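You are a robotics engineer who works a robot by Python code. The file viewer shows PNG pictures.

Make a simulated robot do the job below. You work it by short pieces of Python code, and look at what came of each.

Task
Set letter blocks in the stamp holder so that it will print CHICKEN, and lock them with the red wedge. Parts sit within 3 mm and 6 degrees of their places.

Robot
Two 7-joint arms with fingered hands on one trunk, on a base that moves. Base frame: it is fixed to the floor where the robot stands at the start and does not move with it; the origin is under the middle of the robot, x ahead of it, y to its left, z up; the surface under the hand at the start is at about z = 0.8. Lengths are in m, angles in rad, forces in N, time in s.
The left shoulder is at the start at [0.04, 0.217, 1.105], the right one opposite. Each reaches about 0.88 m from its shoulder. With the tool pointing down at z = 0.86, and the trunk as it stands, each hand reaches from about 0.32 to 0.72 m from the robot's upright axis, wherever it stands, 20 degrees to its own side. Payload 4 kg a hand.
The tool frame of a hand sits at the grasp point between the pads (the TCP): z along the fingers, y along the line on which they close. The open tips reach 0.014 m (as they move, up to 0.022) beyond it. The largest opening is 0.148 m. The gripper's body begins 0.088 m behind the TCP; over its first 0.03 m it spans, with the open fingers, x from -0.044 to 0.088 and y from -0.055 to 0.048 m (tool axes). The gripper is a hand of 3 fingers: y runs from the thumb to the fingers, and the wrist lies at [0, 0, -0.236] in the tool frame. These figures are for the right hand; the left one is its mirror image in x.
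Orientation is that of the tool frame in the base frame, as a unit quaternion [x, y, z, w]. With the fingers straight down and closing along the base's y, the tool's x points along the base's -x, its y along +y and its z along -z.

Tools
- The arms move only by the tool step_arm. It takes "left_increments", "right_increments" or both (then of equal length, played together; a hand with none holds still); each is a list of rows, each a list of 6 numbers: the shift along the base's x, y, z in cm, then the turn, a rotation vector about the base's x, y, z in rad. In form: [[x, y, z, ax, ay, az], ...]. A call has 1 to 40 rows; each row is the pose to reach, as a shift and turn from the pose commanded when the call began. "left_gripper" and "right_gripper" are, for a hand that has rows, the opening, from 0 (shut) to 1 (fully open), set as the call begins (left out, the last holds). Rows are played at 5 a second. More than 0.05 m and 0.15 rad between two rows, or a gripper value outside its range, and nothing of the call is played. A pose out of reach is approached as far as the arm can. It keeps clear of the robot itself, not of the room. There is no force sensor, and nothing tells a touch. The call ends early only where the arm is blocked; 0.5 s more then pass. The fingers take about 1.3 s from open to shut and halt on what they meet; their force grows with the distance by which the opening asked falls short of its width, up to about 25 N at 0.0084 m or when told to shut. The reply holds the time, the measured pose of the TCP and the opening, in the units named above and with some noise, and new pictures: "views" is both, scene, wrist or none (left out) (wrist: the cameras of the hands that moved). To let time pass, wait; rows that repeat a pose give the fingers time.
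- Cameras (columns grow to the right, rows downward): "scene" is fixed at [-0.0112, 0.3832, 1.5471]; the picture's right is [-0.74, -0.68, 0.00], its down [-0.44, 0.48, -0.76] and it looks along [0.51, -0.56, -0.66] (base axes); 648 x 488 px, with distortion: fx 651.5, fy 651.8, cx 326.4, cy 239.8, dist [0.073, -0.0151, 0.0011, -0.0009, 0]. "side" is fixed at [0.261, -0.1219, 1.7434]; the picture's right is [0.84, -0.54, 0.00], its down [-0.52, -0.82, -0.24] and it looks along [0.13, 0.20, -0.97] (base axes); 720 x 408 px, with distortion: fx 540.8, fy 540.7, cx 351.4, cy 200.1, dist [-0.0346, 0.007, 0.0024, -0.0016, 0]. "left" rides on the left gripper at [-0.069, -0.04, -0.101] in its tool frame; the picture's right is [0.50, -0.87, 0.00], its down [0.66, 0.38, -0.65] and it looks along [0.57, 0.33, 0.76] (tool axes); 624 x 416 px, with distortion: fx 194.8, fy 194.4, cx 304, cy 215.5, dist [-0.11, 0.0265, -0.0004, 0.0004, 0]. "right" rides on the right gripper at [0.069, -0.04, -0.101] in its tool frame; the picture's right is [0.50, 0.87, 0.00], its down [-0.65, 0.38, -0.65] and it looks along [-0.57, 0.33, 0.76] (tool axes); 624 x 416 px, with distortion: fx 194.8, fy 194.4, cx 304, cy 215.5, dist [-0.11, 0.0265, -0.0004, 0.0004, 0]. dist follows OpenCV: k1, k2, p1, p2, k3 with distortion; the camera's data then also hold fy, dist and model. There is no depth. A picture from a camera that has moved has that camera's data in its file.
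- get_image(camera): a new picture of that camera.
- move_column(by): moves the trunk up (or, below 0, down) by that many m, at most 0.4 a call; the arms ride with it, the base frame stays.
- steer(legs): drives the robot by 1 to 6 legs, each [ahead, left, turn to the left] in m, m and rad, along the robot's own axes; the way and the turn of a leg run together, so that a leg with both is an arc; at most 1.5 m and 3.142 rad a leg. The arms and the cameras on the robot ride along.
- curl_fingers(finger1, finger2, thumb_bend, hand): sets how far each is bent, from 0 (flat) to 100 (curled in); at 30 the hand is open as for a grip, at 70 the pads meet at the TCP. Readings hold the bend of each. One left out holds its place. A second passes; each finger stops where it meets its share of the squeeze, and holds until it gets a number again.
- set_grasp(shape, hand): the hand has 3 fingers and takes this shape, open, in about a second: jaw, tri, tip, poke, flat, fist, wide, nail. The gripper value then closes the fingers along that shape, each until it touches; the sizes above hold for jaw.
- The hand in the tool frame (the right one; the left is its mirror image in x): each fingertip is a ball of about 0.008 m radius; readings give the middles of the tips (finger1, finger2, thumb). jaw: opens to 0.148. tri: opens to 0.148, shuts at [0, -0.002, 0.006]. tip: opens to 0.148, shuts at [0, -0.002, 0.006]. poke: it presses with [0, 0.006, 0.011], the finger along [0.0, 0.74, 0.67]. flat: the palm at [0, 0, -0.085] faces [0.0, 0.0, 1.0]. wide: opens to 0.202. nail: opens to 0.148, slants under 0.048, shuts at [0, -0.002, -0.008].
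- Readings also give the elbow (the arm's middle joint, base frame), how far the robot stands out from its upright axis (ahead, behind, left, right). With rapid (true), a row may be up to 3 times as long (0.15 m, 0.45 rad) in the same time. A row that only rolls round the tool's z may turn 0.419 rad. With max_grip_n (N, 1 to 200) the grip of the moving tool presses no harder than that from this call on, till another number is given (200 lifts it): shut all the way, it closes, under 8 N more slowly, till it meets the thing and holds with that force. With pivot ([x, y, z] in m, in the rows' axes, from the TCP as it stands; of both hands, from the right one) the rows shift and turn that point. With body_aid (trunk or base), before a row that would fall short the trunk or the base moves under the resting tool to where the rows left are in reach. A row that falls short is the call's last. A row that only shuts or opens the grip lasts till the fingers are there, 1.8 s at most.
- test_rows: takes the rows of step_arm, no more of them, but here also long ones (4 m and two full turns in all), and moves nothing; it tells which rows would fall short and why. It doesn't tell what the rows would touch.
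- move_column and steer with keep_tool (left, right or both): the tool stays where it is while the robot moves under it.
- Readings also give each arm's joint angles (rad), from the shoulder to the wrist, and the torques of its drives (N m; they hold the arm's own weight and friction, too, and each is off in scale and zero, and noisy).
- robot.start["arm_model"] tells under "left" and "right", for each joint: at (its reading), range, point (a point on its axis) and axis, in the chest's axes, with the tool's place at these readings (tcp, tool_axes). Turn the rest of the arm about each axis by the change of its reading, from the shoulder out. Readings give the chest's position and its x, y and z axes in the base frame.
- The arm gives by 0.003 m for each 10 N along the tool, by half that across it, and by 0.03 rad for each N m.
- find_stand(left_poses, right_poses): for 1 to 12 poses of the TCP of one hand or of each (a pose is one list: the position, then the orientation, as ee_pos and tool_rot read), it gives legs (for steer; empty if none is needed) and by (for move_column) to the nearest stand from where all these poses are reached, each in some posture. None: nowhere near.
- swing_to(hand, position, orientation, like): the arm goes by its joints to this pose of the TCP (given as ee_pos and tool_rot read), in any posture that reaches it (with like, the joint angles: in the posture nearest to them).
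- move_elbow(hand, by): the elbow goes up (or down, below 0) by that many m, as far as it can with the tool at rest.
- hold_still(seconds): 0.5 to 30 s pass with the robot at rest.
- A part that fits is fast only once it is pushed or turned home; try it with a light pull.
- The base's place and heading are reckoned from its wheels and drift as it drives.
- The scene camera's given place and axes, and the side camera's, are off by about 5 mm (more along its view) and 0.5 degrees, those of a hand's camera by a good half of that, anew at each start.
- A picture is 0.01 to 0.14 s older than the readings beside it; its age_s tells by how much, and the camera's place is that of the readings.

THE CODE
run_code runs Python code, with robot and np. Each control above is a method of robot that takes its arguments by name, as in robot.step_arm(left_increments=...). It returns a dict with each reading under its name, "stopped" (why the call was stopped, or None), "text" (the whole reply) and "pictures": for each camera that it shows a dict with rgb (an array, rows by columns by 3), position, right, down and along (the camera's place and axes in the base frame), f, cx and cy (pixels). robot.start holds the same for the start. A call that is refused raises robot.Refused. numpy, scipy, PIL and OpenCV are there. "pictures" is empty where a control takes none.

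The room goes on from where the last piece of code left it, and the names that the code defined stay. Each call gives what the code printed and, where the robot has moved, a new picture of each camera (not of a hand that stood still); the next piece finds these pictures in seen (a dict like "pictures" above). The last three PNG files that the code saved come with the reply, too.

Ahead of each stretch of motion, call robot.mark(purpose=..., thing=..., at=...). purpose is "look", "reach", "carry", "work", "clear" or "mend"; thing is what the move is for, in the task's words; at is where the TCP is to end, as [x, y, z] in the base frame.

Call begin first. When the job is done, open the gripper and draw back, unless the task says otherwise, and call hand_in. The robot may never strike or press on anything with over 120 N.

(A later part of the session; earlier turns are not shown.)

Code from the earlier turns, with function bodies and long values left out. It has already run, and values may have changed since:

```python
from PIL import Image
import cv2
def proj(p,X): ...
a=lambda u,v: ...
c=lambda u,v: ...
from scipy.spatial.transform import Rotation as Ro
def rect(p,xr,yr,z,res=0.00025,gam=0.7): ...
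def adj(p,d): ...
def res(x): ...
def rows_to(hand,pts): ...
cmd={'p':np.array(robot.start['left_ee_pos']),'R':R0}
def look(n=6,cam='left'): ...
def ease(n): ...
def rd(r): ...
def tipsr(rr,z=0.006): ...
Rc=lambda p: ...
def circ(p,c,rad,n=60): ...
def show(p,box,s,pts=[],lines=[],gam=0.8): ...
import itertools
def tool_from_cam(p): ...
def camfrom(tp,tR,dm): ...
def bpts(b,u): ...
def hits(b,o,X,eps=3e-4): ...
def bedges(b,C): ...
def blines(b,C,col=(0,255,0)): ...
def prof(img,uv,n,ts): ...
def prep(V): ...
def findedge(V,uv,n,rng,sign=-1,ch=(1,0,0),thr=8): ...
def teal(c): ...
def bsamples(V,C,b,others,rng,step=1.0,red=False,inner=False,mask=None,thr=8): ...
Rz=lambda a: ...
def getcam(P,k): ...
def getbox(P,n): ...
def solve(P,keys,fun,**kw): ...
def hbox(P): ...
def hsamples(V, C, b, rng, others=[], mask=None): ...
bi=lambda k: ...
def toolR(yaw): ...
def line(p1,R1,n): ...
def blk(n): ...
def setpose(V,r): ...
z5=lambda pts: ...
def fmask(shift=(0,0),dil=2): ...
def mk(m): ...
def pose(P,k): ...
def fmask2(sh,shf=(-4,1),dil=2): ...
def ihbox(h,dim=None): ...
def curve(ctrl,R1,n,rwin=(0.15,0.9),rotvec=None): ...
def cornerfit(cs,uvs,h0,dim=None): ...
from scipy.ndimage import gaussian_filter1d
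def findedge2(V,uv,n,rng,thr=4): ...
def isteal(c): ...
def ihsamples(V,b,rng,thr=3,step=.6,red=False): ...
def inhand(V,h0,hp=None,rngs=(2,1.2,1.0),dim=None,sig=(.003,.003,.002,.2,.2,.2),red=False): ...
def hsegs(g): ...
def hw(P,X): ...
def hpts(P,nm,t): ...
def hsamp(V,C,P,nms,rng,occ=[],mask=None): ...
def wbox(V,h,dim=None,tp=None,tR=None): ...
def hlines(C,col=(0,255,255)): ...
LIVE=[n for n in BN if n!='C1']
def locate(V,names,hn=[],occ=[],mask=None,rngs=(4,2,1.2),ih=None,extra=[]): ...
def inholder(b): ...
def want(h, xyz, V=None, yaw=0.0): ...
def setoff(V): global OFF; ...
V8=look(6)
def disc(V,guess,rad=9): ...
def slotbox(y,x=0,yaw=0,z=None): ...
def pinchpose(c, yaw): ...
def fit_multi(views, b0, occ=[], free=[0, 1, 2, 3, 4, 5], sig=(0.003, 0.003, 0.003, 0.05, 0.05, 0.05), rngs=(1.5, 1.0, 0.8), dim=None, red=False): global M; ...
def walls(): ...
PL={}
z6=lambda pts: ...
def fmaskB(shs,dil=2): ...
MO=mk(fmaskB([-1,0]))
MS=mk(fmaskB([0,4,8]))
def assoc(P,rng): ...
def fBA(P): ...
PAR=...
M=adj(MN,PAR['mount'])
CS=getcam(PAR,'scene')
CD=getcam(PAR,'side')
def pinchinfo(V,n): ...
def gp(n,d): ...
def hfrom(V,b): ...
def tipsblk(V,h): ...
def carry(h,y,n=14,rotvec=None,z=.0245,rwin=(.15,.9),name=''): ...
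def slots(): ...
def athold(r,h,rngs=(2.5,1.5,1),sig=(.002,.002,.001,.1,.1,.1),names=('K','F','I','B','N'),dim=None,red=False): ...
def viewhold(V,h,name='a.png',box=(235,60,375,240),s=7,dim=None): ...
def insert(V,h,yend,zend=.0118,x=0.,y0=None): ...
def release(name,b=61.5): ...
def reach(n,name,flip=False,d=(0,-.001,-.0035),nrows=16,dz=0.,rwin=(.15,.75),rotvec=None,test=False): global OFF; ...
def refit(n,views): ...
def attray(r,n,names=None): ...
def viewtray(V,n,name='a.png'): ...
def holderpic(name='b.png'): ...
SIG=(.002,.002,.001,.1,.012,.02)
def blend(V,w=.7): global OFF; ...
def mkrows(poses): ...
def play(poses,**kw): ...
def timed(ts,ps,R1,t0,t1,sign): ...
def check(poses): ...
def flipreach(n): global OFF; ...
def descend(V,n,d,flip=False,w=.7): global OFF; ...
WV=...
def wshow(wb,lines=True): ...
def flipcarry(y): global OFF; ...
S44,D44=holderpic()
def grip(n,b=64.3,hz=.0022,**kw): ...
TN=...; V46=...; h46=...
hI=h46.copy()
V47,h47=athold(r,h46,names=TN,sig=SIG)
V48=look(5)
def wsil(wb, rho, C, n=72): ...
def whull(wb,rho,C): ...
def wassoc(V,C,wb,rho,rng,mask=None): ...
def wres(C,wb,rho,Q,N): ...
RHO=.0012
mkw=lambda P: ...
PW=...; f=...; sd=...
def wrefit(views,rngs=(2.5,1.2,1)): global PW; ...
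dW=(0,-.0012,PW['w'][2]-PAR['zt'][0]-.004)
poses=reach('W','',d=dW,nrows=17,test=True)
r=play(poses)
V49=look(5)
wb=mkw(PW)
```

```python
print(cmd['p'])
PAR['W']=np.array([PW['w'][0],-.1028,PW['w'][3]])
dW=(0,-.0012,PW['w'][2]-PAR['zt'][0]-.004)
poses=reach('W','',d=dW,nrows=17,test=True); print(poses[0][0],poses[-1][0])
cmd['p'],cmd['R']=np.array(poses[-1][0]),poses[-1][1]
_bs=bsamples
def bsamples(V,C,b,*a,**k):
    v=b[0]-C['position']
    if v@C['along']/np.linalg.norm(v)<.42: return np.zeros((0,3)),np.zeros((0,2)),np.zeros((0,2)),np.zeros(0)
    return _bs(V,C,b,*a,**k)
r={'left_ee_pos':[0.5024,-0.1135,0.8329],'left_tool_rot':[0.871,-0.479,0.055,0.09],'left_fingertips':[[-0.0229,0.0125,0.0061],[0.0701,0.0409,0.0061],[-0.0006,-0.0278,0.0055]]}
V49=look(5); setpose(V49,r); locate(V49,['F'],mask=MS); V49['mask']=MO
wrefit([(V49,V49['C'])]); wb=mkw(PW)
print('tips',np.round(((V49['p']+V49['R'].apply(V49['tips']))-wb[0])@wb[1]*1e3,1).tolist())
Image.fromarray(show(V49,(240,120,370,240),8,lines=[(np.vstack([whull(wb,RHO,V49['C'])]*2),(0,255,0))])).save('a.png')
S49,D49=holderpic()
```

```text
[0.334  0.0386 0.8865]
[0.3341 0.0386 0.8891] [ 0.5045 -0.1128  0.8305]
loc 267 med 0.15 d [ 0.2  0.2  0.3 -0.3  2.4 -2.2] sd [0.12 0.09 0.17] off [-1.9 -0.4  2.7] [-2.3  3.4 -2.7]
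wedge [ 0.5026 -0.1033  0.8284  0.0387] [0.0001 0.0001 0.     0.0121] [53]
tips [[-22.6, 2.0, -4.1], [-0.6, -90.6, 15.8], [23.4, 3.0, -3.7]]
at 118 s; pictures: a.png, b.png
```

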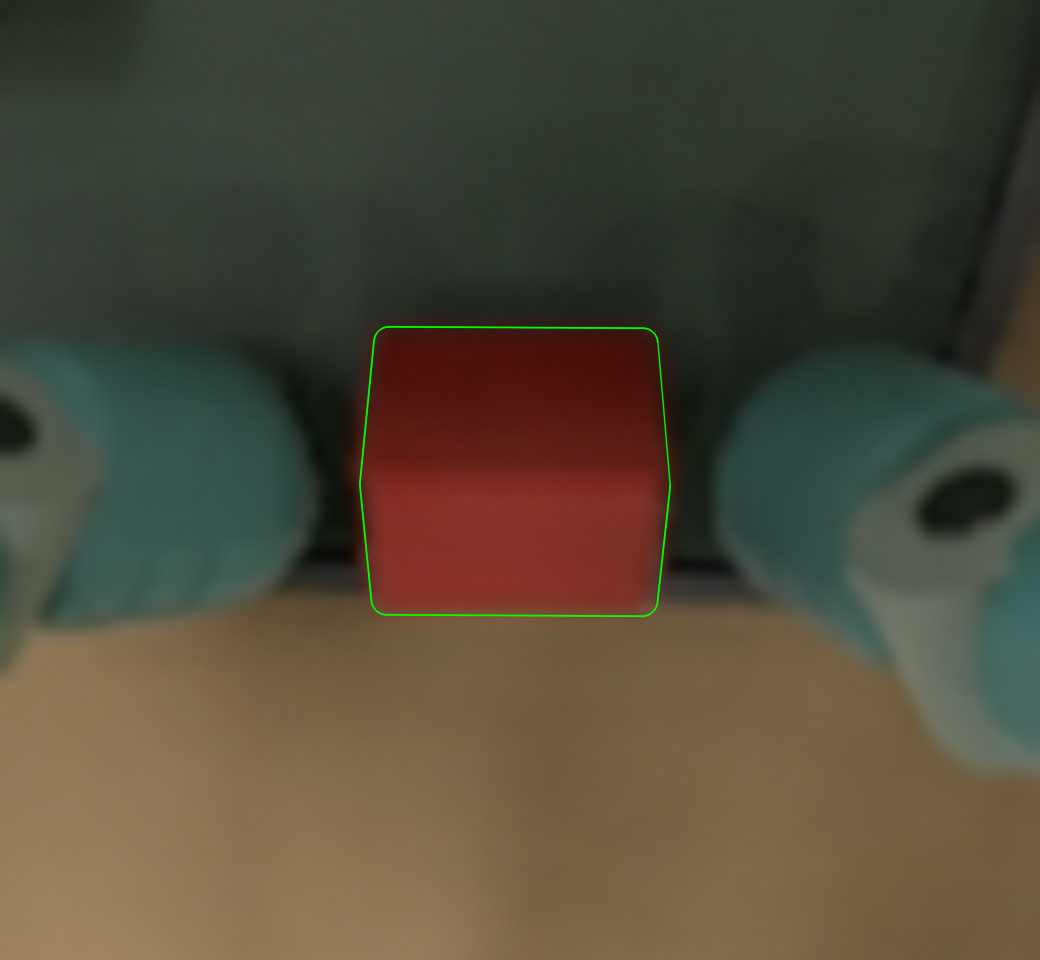

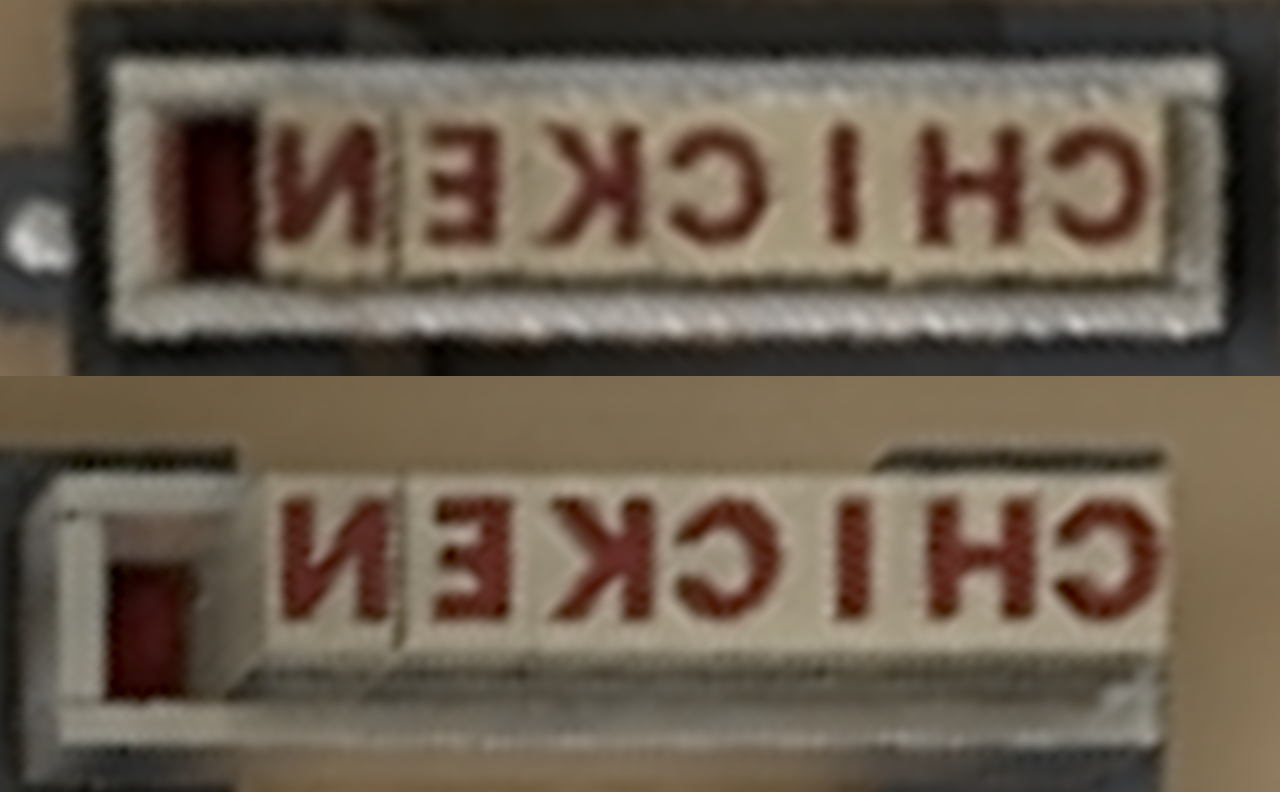

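```python
PL['N']=slotbox(.0410,z=.0106)
WD=np.array([.0222,.0145,.0188])
def winhand(V,hp,sig=(.001,.001,.0006,.04,.012,.02),rngs=(3,1.5,1),extra=[]):
    P={'h':np.array(hp,float)}
    for rng in rngs:
        b=ihbox(P['h'],WD); Q,N=wassoc(V,M,b,RHO,rng)
        # the top's front edge: bright top against the darker side face
        u=np.array([[x,.5-.3*RHO/WD[1],-.3*RHO/WD[2]] for x in np.linspace(-.35,.35,20)]); uv=proj(M,bpts(b,u)); n=np.tile([0,-1.],(20,1))
        t,ok,g,ci,co=findedge2(V,uv,n,rng,2.5); u=u[ok]; Qi=(uv+n*t[:,None])[ok]
        Ex=[(C,)+wassoc(Vx,C,wbox(V,P['h'],WD),RHO,min(rng,1.5)) for Vx,C in extra]
        def f(P):
            b=ihbox(P['h'],WD); e=[wres(M,b,RHO,Q,N)/.4]
            if len(u): e.append((proj(M,bpts(b,u))-Qi)[:,1]/1.2)
            for C,Qx,Nx in Ex:
                if len(Qx): e.append(wres(C,wbox(V,P['h'],WD),RHO,Qx,Nx)/.4)
            e=np.concatenate(e); return np.r_[e,(P['h']-hp)/np.array(sig)],np.r_[np.full(len(e),.8),np.zeros(6)]
        P,sd=solve(P,['h'],f,its=3)
    V['Q']=np.vstack([Q,Qi]); print('wedge in hand',len(Q),len(Qi),[len(e[1]) for e in Ex],np.round(P['h'][:3]*1e3,1),np.round(np.degrees(P['h'][3:]),1),'sd',np.round(sd['h'][:3]*1e3,1),np.round(np.degrees(sd['h'][3:]),1))
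    return P['h']
hpre=hfrom(V49,wb); print(hpre)
r=robot.curl_fingers(finger1=64.3,thumb_bend=64.3,hand='left'); rd(r)
V50=look(6); setpose(V50,r)
hW=winhand(V50,hpre+[.0014,.0006,0,0,0,0],sig=(.001,.001,.0003,.02,.012,.02)); tipsblk(V50,hW)
Image.fromarray(show(V50,(250,130,360,230),8,lines=[(np.vstack([whull(ihbox(hW,WD),RHO,M)]*2),(0,255,0))],pts=[(V50['Q'],(255,255,0))])).save('b.png')
T=V50['tips']; sep=np.linalg.norm(T[0]-T[2]); print(sep)
OFF=(np.array([-.0014,0,.0022]),Ro.identity())
hc=hW.copy(); hc[3:]=np.radians([.5,1.,1.])
p1,R1=want(hc,[0,.0595,.0235]); p0=cmd['p'].copy(); zc=p1[2]+.02
poses=curve([p0+[0,0,.045],np.r_[p0[:2]+[-.015,.02],zc],np.r_[p1[:2]+[.03,0],zc],np.r_[p1[:2],zc-.006],p1],R1,17); check(poses); print(np.array([p for p,_ in poses])[-7:])
```

```text
[-0.0091 -0.0057  0.0025  0.0022 -0.0015 -0.0007]
{'ee_pos': [0.5023, -0.1135, 0.8328], 'tool_rot': [0.871, -0.479, 0.055, 0.091], 'grip_width': 0.0195, 'bend': [63.0, 30.0, 64.0], 'fingertips': [[-0.0162, 0.0113, 0.0063], [0.0701, 0.0409, 0.0061], [0.0001, -0.0194, 0.0066]]} 119.2
wedge in hand 63 10 [] [-8.3 -3.7  2.6] [-1.7  0.7  1. ] sd [0.2 0.1 0.3] [0.7 0.6 0.7]
tips in held block [[-17.0, -1.0, -3.7], [-1.3, -89.3, 12.8], [17.8, -0.5, -3.8]]
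0.03476017836548023
max x 0.5615000783849262 min x 0.27801177583071407 max turn 0.00596481930962582
every row is in reach
left fingertips at the last pose, as now bent (base frame): [[0.316, 0.068, 0.892], [0.332, -0.022, 0.912], [0.351, 0.067, 0.892]]
[[0.4033 0.0126 0.9174]
 [0.3866 0.0312 0.9171]
 [0.3691 0.0486 0.9164]
 [0.3521 0.0596 0.9148]
 [0.3392 0.0598 0.9085]
 [0.3359 0.0598 0.9005]
 [0.3357 0.0598 0.8975]]
at 119 s; pictures: scene, left, side, b.png
```

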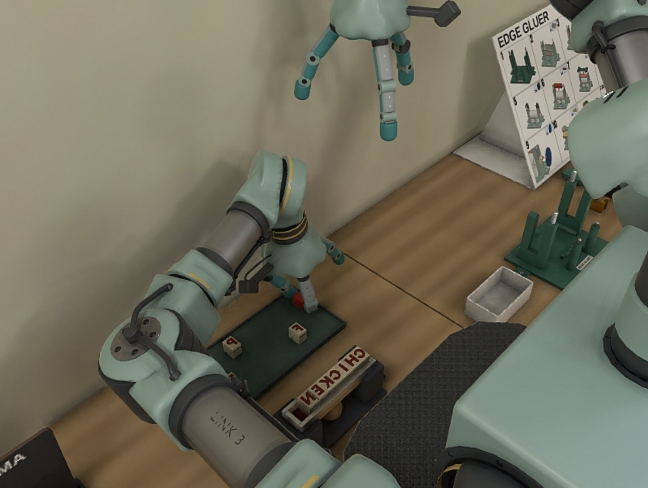

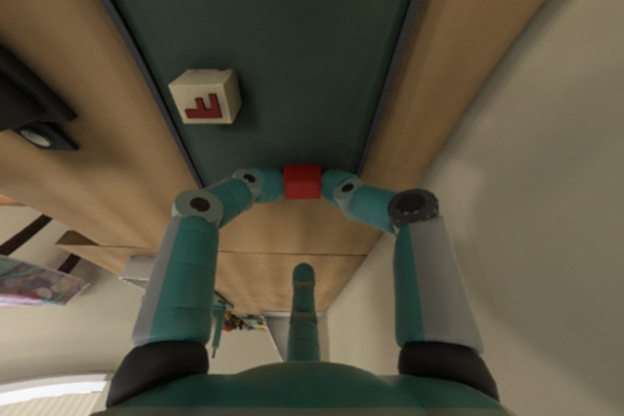

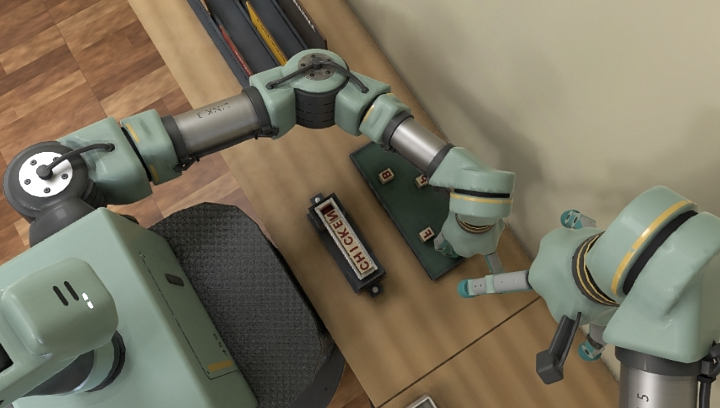

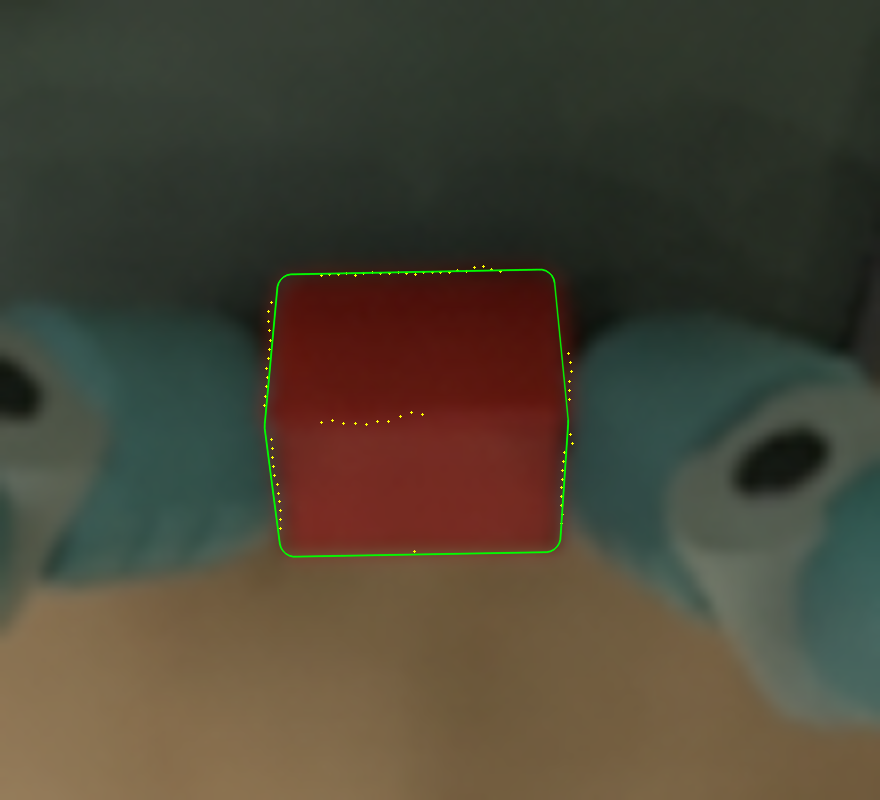

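```python
robot.mark(purpose='carry',thing='red wedge',at=[float(p1[0]),float(p1[1]-.004),float(p1[2]-.011)])
r=play(poses); rd(r)
```

```text
{'ee_pos': [0.3324, 0.06, 0.9], 'tool_rot': [0.856, -0.505, 0.058, 0.09], 'grip_width': 0.019, 'bend': [63.0, 30.0, 64.0], 'fingertips': [[-0.0177, 0.0105, 0.0074], [0.0701, 0.0409, 0.0061], [0.0001, -0.0194, 0.0066]]} 123.0
at 123 s; pictures: scene, left, side
```

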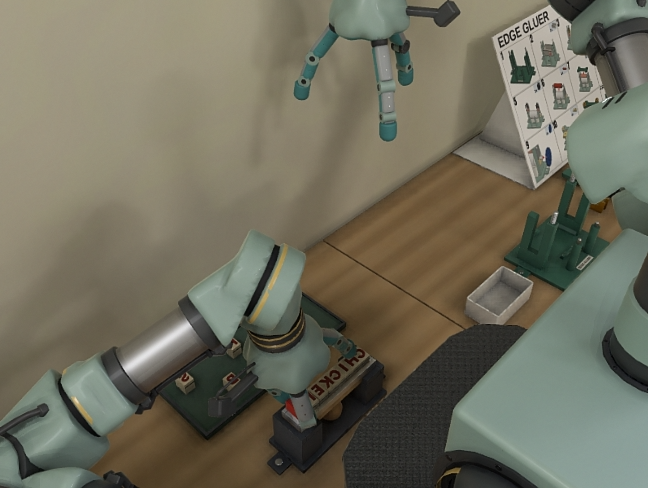

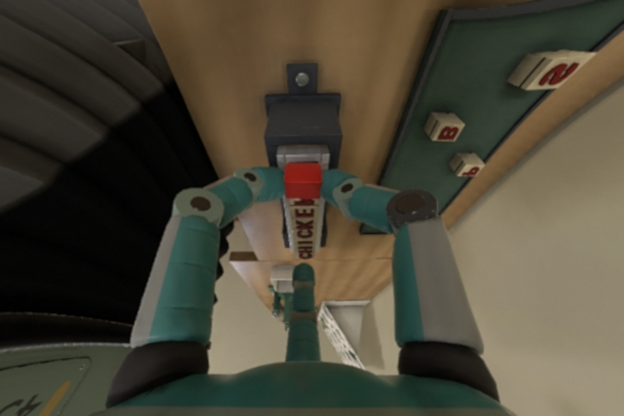

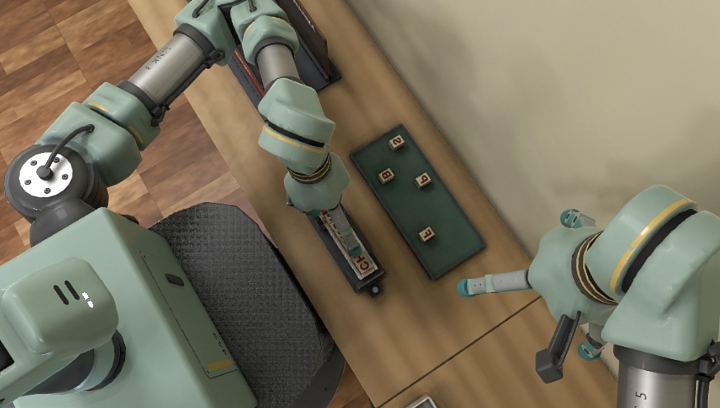

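```python
V51=look(8); setpose(V51,r); S51=look(8,'scene')
def findedge2(V,uv,n,rng,thr=4,lum=True):
    ts=np.arange(-rng-1.5,rng+1.51,.1); P=prof(prep(V),uv,n,ts)
    D=gaussian_filter1d(P,3,axis=1,order=1,mode='nearest')*10
    d=np.abs(D@np.array([.299,.587,.114]))*1.15 if LUM else np.linalg.norm(D,axis=2)/1.5
    k=d[:,15:-15].argmax(1)+15; I=np.arange(len(k))
    ok=(k>15)&(k<len(ts)-16)&(d[I,k]>thr)
    y0,y1,y2=d[I,k-1],d[I,k],d[I,k+1]; t=ts[k]+.1*np.clip(.5*(y0-y2)/(y0-2*y1+y2-1e-9),-1,1)
    H_,W_=V['img'].shape[:2]; ok&=(uv[:,0]>4)&(uv[:,0]<W_-5)&(uv[:,1]>4)&(uv[:,1]<H_-5)
    return t,ok,d[I,k],P[I,k-13],P[I,k+13]
LUM=True
locate(V51,TN,['no','fo','lo'],occ=slots(),mask=MS,ih=hW)
h51=winhand(V51,hW+[.0003,0,.0005,.02,0,0]); tipsblk(V51,h51); inholder(wbox(V51,h51,WD))
def wview(V,h,S):
    Image.fromarray(show(V,(255,115,355,230),10,lines=[(np.vstack([whull(ihbox(h,WD),RHO,M)]*2),(0,255,0))]+hlines(V['C'])+blines(PL['N'],V['C'],(255,160,0)),pts=[(V['Q'],(255,255,0))],gam=.8)).save('a.png')
    im1=show(S,(275,385,330,440),12,lines=[(np.vstack([whull(wbox(V,h,WD),RHO,CS)]*2),(0,255,0))]+hlines(CS),gam=.6); im2=show(S,(275,385,330,440),12,gam=.6)
    Image.fromarray(np.hstack([im1,im2])).save('b.png')
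wview(V51,h51,S51)
```

```text
loc 676 med 0.15 d [ 1.  -0.5 -0.9  2.5 -4.4  0.4] sd [0.06 0.11 0.14] off [-2.3 -0.2  1.6] [6.3 0.6 2.9]
wedge in hand 61 20 [] [-8.9 -4.6  1.7] [4.1 0.7 2. ] sd [0.2 0.1 0.3] [0.7 0.5 0.6]
tips in held block [[-17.4, -0.9, -5.7], [-3.3, -88.8, 21.0], [17.3, -2.4, -4.4]]
top [-0.5 60.4 23.6] bottom [-0.4 61.7  4.9] rot deg [ 3.9 -0.3  1.2]
at 123 s; pictures: a.png, b.png
```

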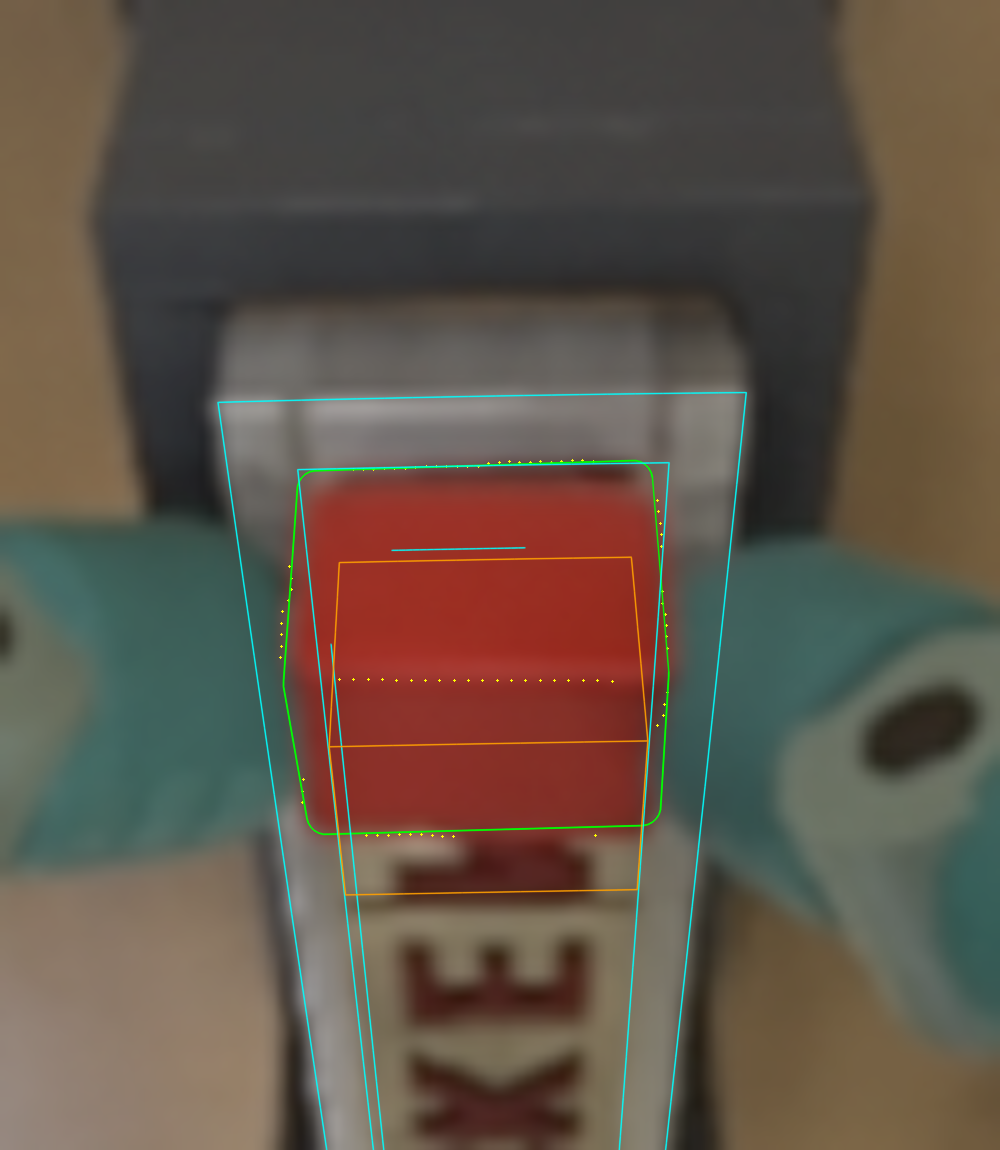

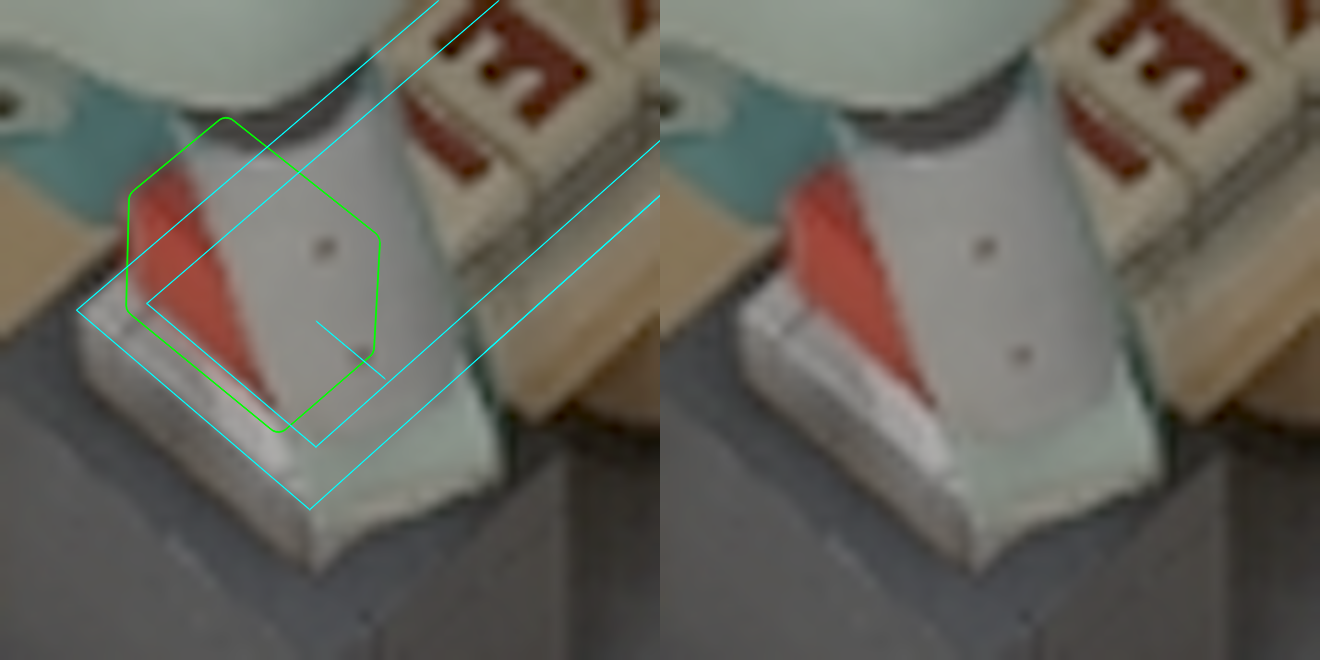

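```python
def findedge2(V,uv,n,rng,thr=4):
    ts=np.arange(-rng-1.5,rng+1.51,.1); P=prof(prep(V),uv,n,ts)
    D=gaussian_filter1d(P,3,axis=1,order=1,mode='nearest')*10
    d=np.linalg.norm(D,axis=2)/1.5 if MODE=='rgb' else np.maximum(np.abs(D[...,0]-D[...,1]),.5*np.abs(D[...,0]))
    k=d[:,15:-15].argmax(1)+15; I=np.arange(len(k))
    ok=(k>15)&(k<len(ts)-16)&(d[I,k]>thr)
    y0,y1,y2=d[I,k-1],d[I,k],d[I,k+1]; t=ts[k]+.1*np.clip(.5*(y0-y2)/(y0-2*y1+y2-1e-9),-1,1)
    H_,W_=V['img'].shape[:2]; ok&=(uv[:,0]>4)&(uv[:,0]<W_-5)&(uv[:,1]>4)&(uv[:,1]<H_-5)
    return t,ok,d[I,k],P[I,k-13],P[I,k+13]
MODE='red'
h50=winhand(V50,hW,sig=(.001,.001,.0003,.02,.012,.02))
h51=winhand(V51,hW+[.0003,0,.0003,.01,0,0],rngs=(2,1.5,1)); tipsblk(V51,h51); inholder(wbox(V51,h51,WD))
wview(V51,h51,S51)
for V in (V50,V51):
    print(np.round(V['img'][158:203,297:308].mean(1)).astype(int).T)
```

```text
wedge in hand 65 17 [] [-8.5 -3.9  2.7] [-3.5  1.4  1.7] sd [0.2 0.1 0.2] [0.6 0.5 0.6]
wedge in hand 58 20 [] [-7.9 -3.9  3.4] [1.3 0.3 0.6] sd [0.2 0.2 0.4] [0.7 0.5 0.7]
tips in held block [[-17.3, 0.5, -4.3], [-0.8, -88.2, 18.0], [17.5, -0.1, -3.3]]
top [-0.7 58.9 22.3] bottom [-0.4 59.3  3.5] rot deg [ 1.1 -0.7 -0.2]
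[[21 20 19 20 24 32 40 48 54 57 58 60 63 64 66 68 69 71 72 73 74 76 79 84 89 93 96 96 96 97 96 97 97 98 98 98 98 99 98 94 94 95 93 91 89]
 [26 25 24 23 20 18 14 11  9  9  9  9 10 11 11 12 12 13 13 14 14 14 15 18 21 24 27 29 29 28 28 28 28 28 28 28 28 28 28 30 40 56 65 68 69]
 [21 20 20 18 16 13  9  6  5  5  5  5  6  6  7  7  7  8  8  8  8  9 10 13 16 18 21 22 22 22 21 21 21 21 21 21 21 21 21 21 26 37 42 43 42]]
[[ 95  96  94  84  80 102 122 131 135 136 136 136 136 136 137 137 137 137 137 137 138 139 143 149 144 127 120 119 119 119 119 118 117 117 117 116 115 114 112
  107 104  97  82  65  58]
 [ 90  89  82  61  40  40  39  36  34  33  33  32  31  31  31  31  31  31  30  30  30  30  32  38  39  32  31  33  33  33  33  32  32  32  31  31  31  31  32
   36  46  53  47  31  22]
 [ 88  87  80  59  35  33  31  27  26  25  24  23  22  22  22  22  21  21  21  21  22  22  24  31  32  25  25  26  27  26  26  25  25  25  25  25  25  25  26
   29  38  45  39  26  18]]
at 123 s; pictures: a.png, b.png
```

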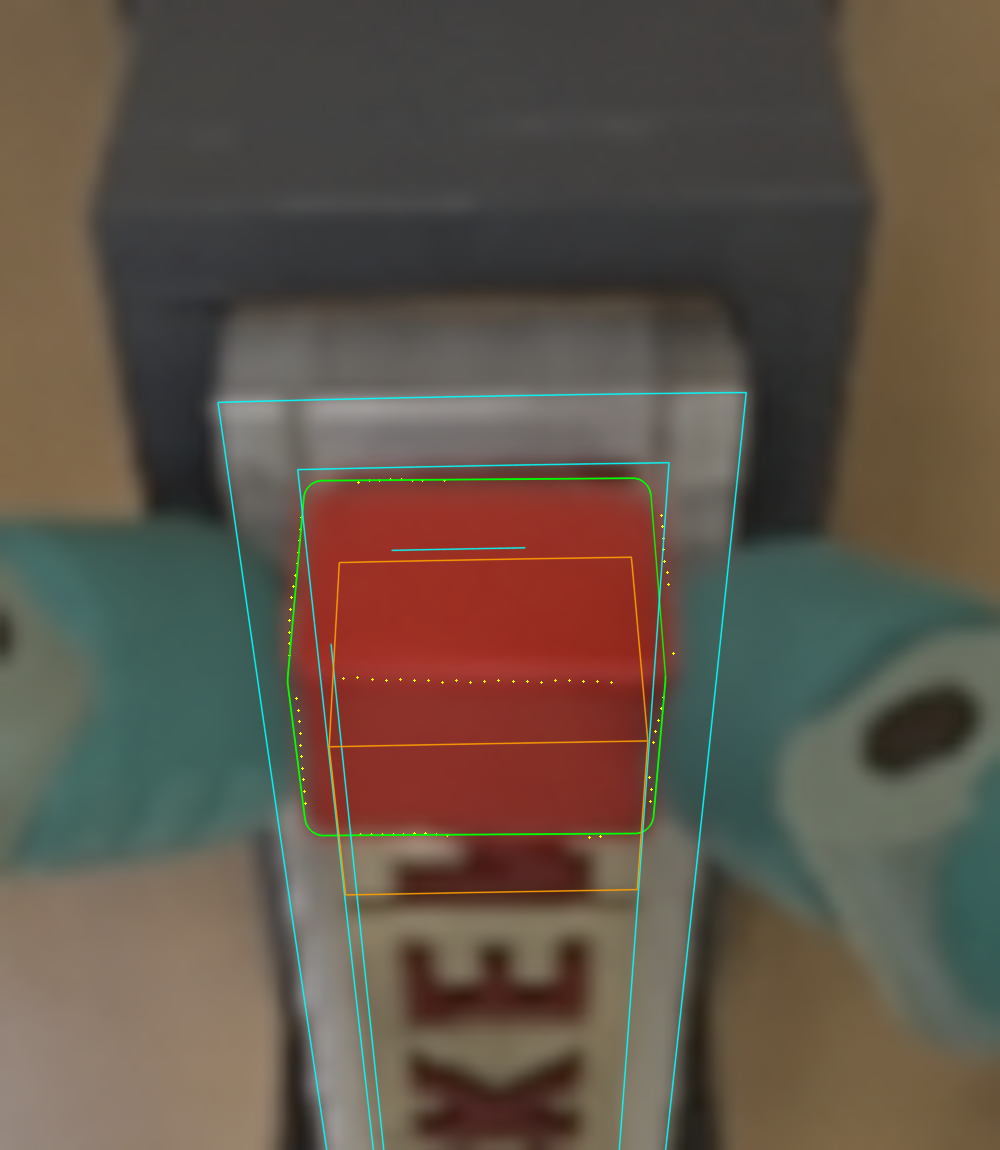

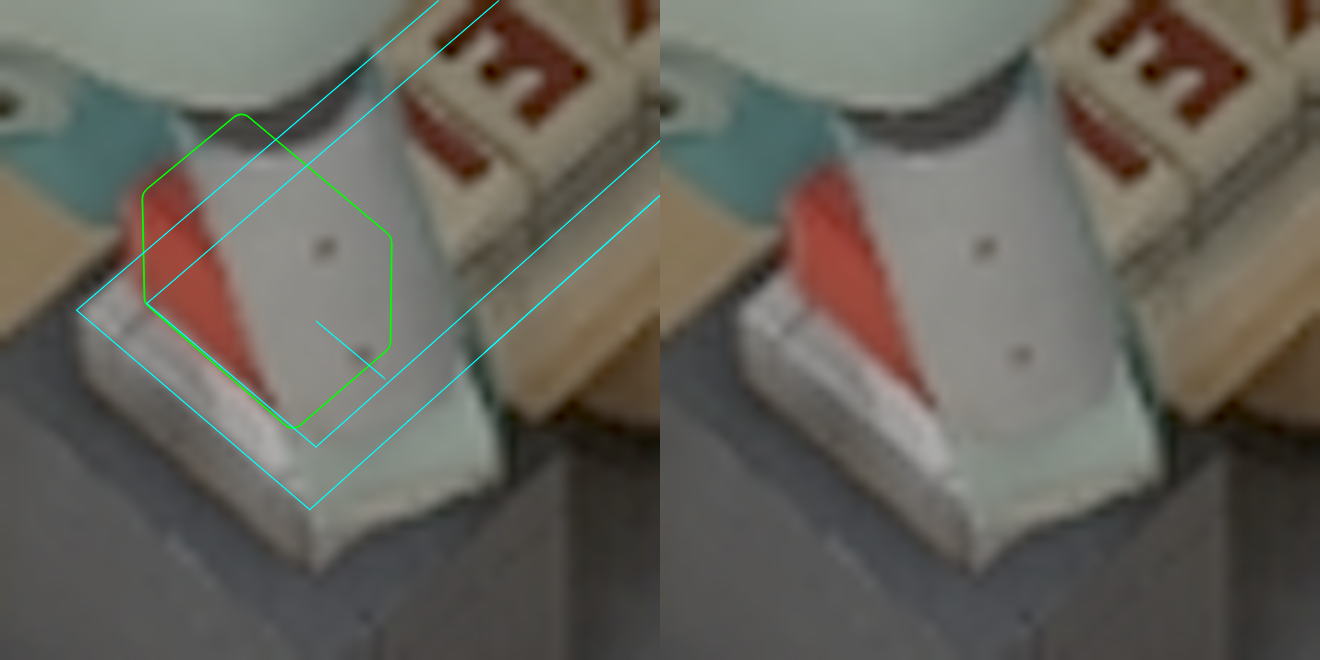

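```python
hI=np.r_[-.0085,-.0043,.0027,np.radians([0.,.4,.7])]; inholder(wbox(V51,hI,WD))
blend(V51,.65)
seq=[(0,.059,.0225),(0,.0573,.0215),(0,.0558,.0212),(0,.0553,.0205),(0,.0553,.0185),(0,.0554,.016),(0,.0555,.0138),(0,.0556,.0128)]
r=play([want(hI,s) for s in seq]); rd(r)
```

```text
top [-0.6 59.7 22.8] bottom [-0.4 59.7  4. ] rot deg [-0.1 -0.6 -0.1]
{'ee_pos': [0.3331, 0.0565, 0.8895], 'tool_rot': [0.856, -0.505, 0.056, 0.093], 'grip_width': 0.0196, 'bend': [64.0, 30.0, 64.0], 'fingertips': [[-0.0168, 0.0101, 0.0059], [0.0701, 0.0409, 0.0061], [0.0, -0.0199, 0.0061]]} 125.1
at 125 s; pictures: scene, left, side
```

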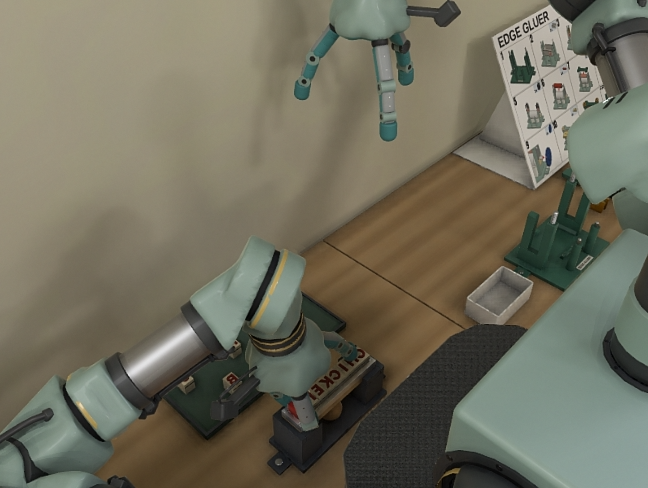

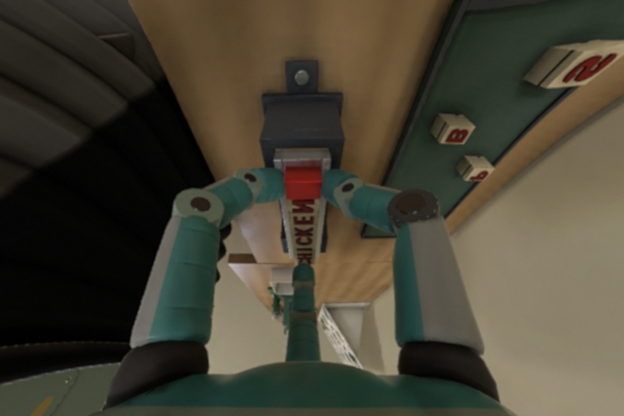

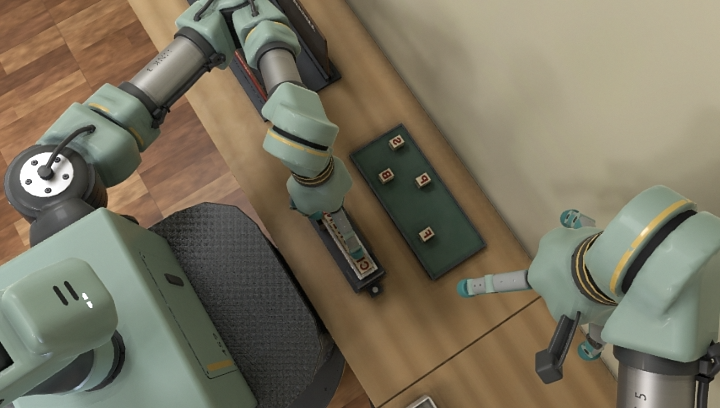

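```python
V52=look(8); setpose(V52,r); S52=look(8,'scene')
locate(V52,TN,['no','fo','lo'],occ=slots(),mask=MS,ih=hI); inholder(wbox(V52,hI,WD))
V52['Q']=np.zeros((0,2)); wview(V52,hI,S52)
```

```text
loc 722 med 0.15 d [ 0.9 -1.  -0.4  0.2 -3.8  2.5] sd [0.05 0.1  0.13] off [-1.7 -0.2  1.9] [-3.8 -2.3  0.9]
top [ 0.1 55.6 12.7] bottom [ 0.1 55.5 -6.1] rot deg [-0.5 -0.2 -0.1]
at 125 s; pictures: a.png, b.png
```

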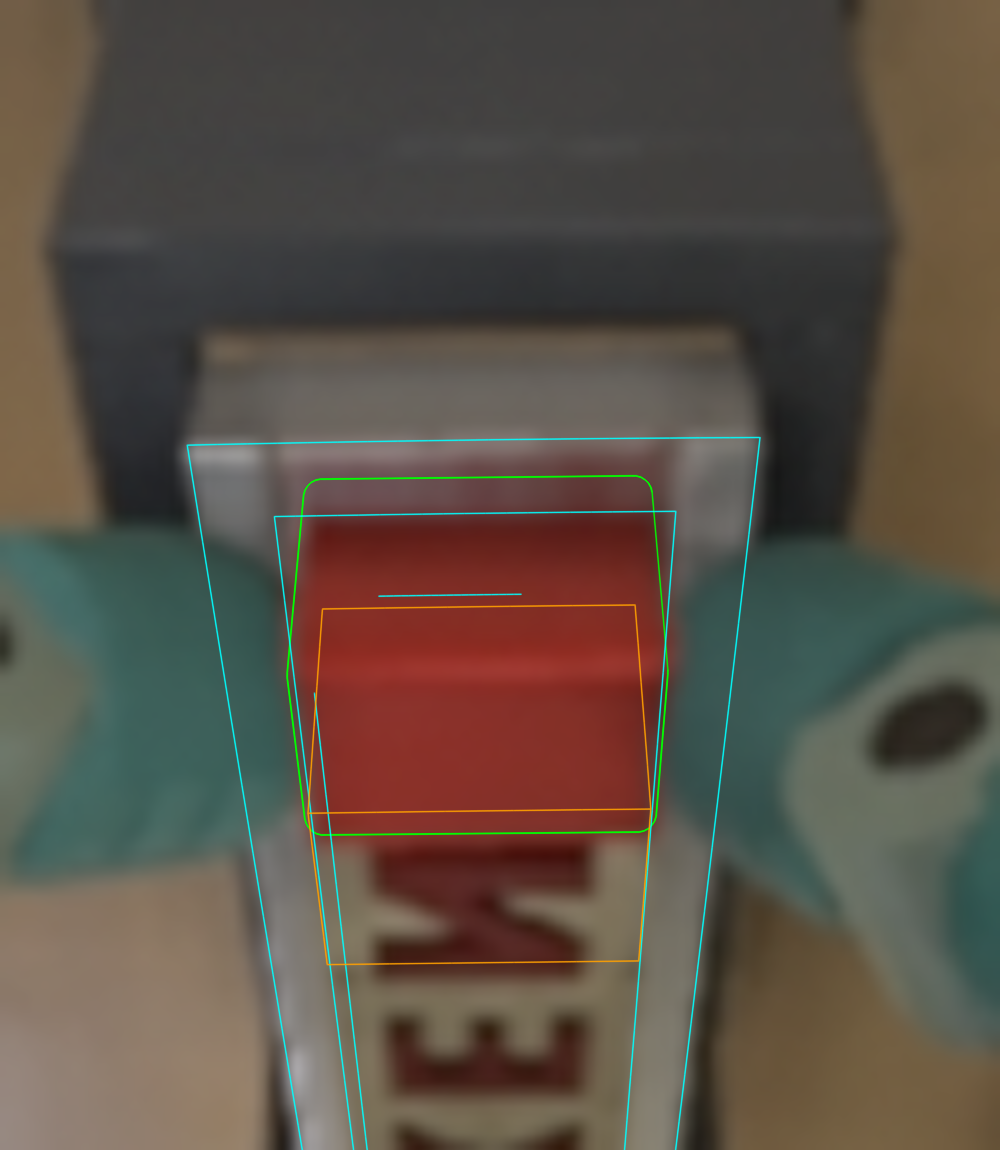

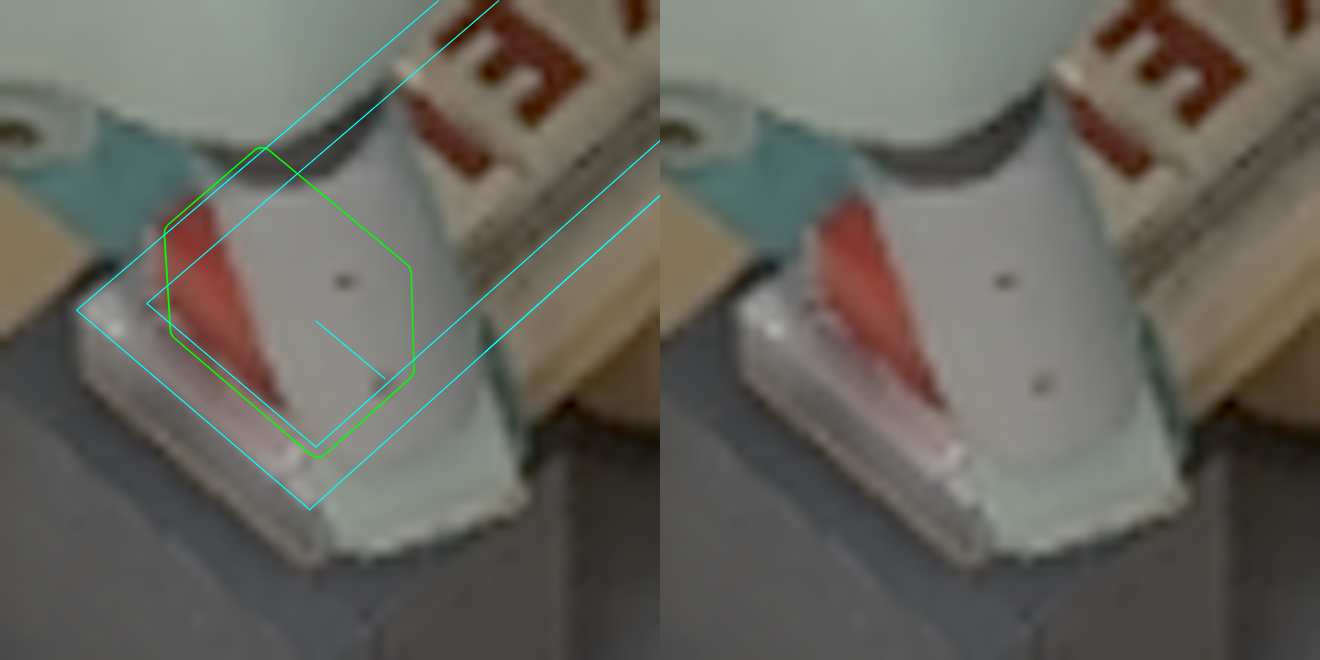

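```python
r=release('red wedge',59.7)
```

```text
{'ee_pos': [0.334, 0.0558, 0.8915], 'tool_rot': [0.856, -0.505, 0.056, 0.093], 'grip_width': 0.0316, 'bend': [61.0, 30.0, 59.0], 'fingertips': [[-0.0209, 0.0117, 0.0062], [0.0701, 0.0409, 0.0061], [0.0001, -0.0286, 0.0063]]} 126.5
at 126 s; pictures: scene, left, side
```

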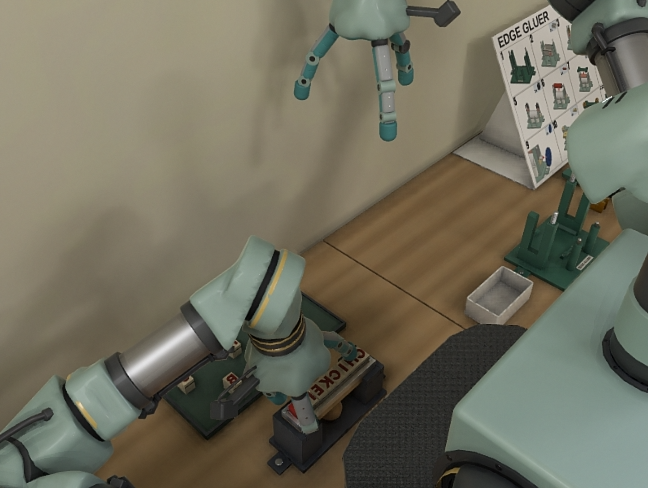

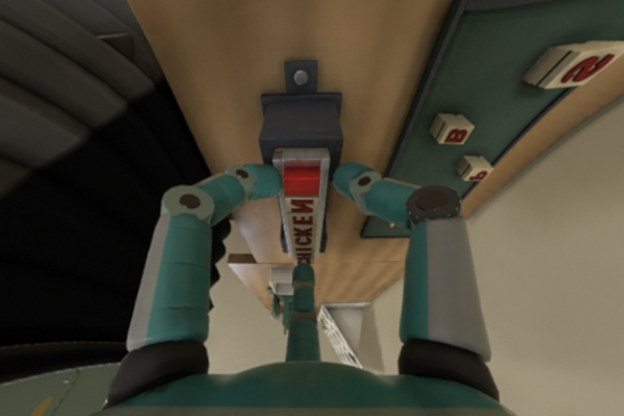

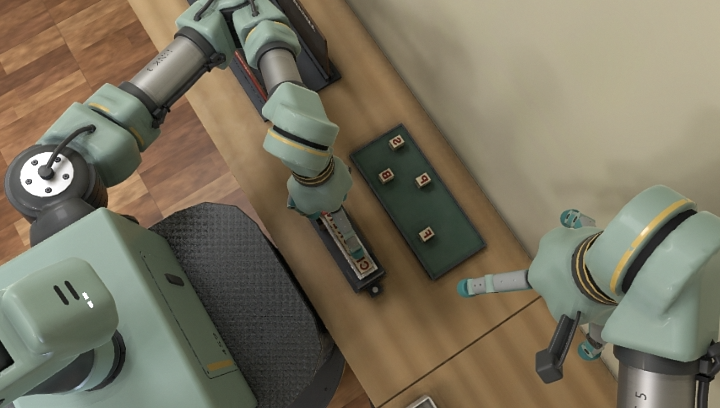

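```python
V53=look(8); setpose(V53,r); S53=look(8,'scene')
locate(V53,TN,['no','fo','lo'],occ=slots(),mask=MS,ih=hI)
PL['N']=slotbox(.0398,z=.0106)
ws=(hw(PAR,[0,.056,.0096])[0],Rz(PAR['hold'][2]),WD)
im1=show(V53,(265,135,345,225),9,lines=[(np.vstack([whull(ws,RHO,V53['C'])]*2),(0,255,0))]+blines(PL['N'],V53['C'],(255,160,0)),gam=.8); im2=show(V53,(265,135,345,225),9,gam=.8)
Image.fromarray(np.hstack([im1,im2])).save('a.png')
im1=show(S53,(275,385,330,440),12,lines=[(np.vstack([whull(ws,RHO,CS)]*2),(0,255,0))]+hlines(CS),gam=.6); im2=show(S53,(275,385,330,440),12,gam=.6)
Image.fromarray(np.hstack([im1,im2])).save('b.png')
print(np.round((V53['p']+V53['R'].apply(V53['tips'])-PAR['hold'][[0,1,3]])*1e3,1))
```

```text
loc 733 med 0.17 d [ 0.6 -0.4 -2.   0.8 -2.8  3.5] sd [0.05 0.1  0.13] off [-1.1 -0.2  2.3] [-3.2 -1.3  1.9]
[[-19.2  57.9   9. ]
 [ -0.5 -33.6  29.3]
 [ 26.2  59.1   8.8]]
at 126 s; pictures: a.png, b.png
```

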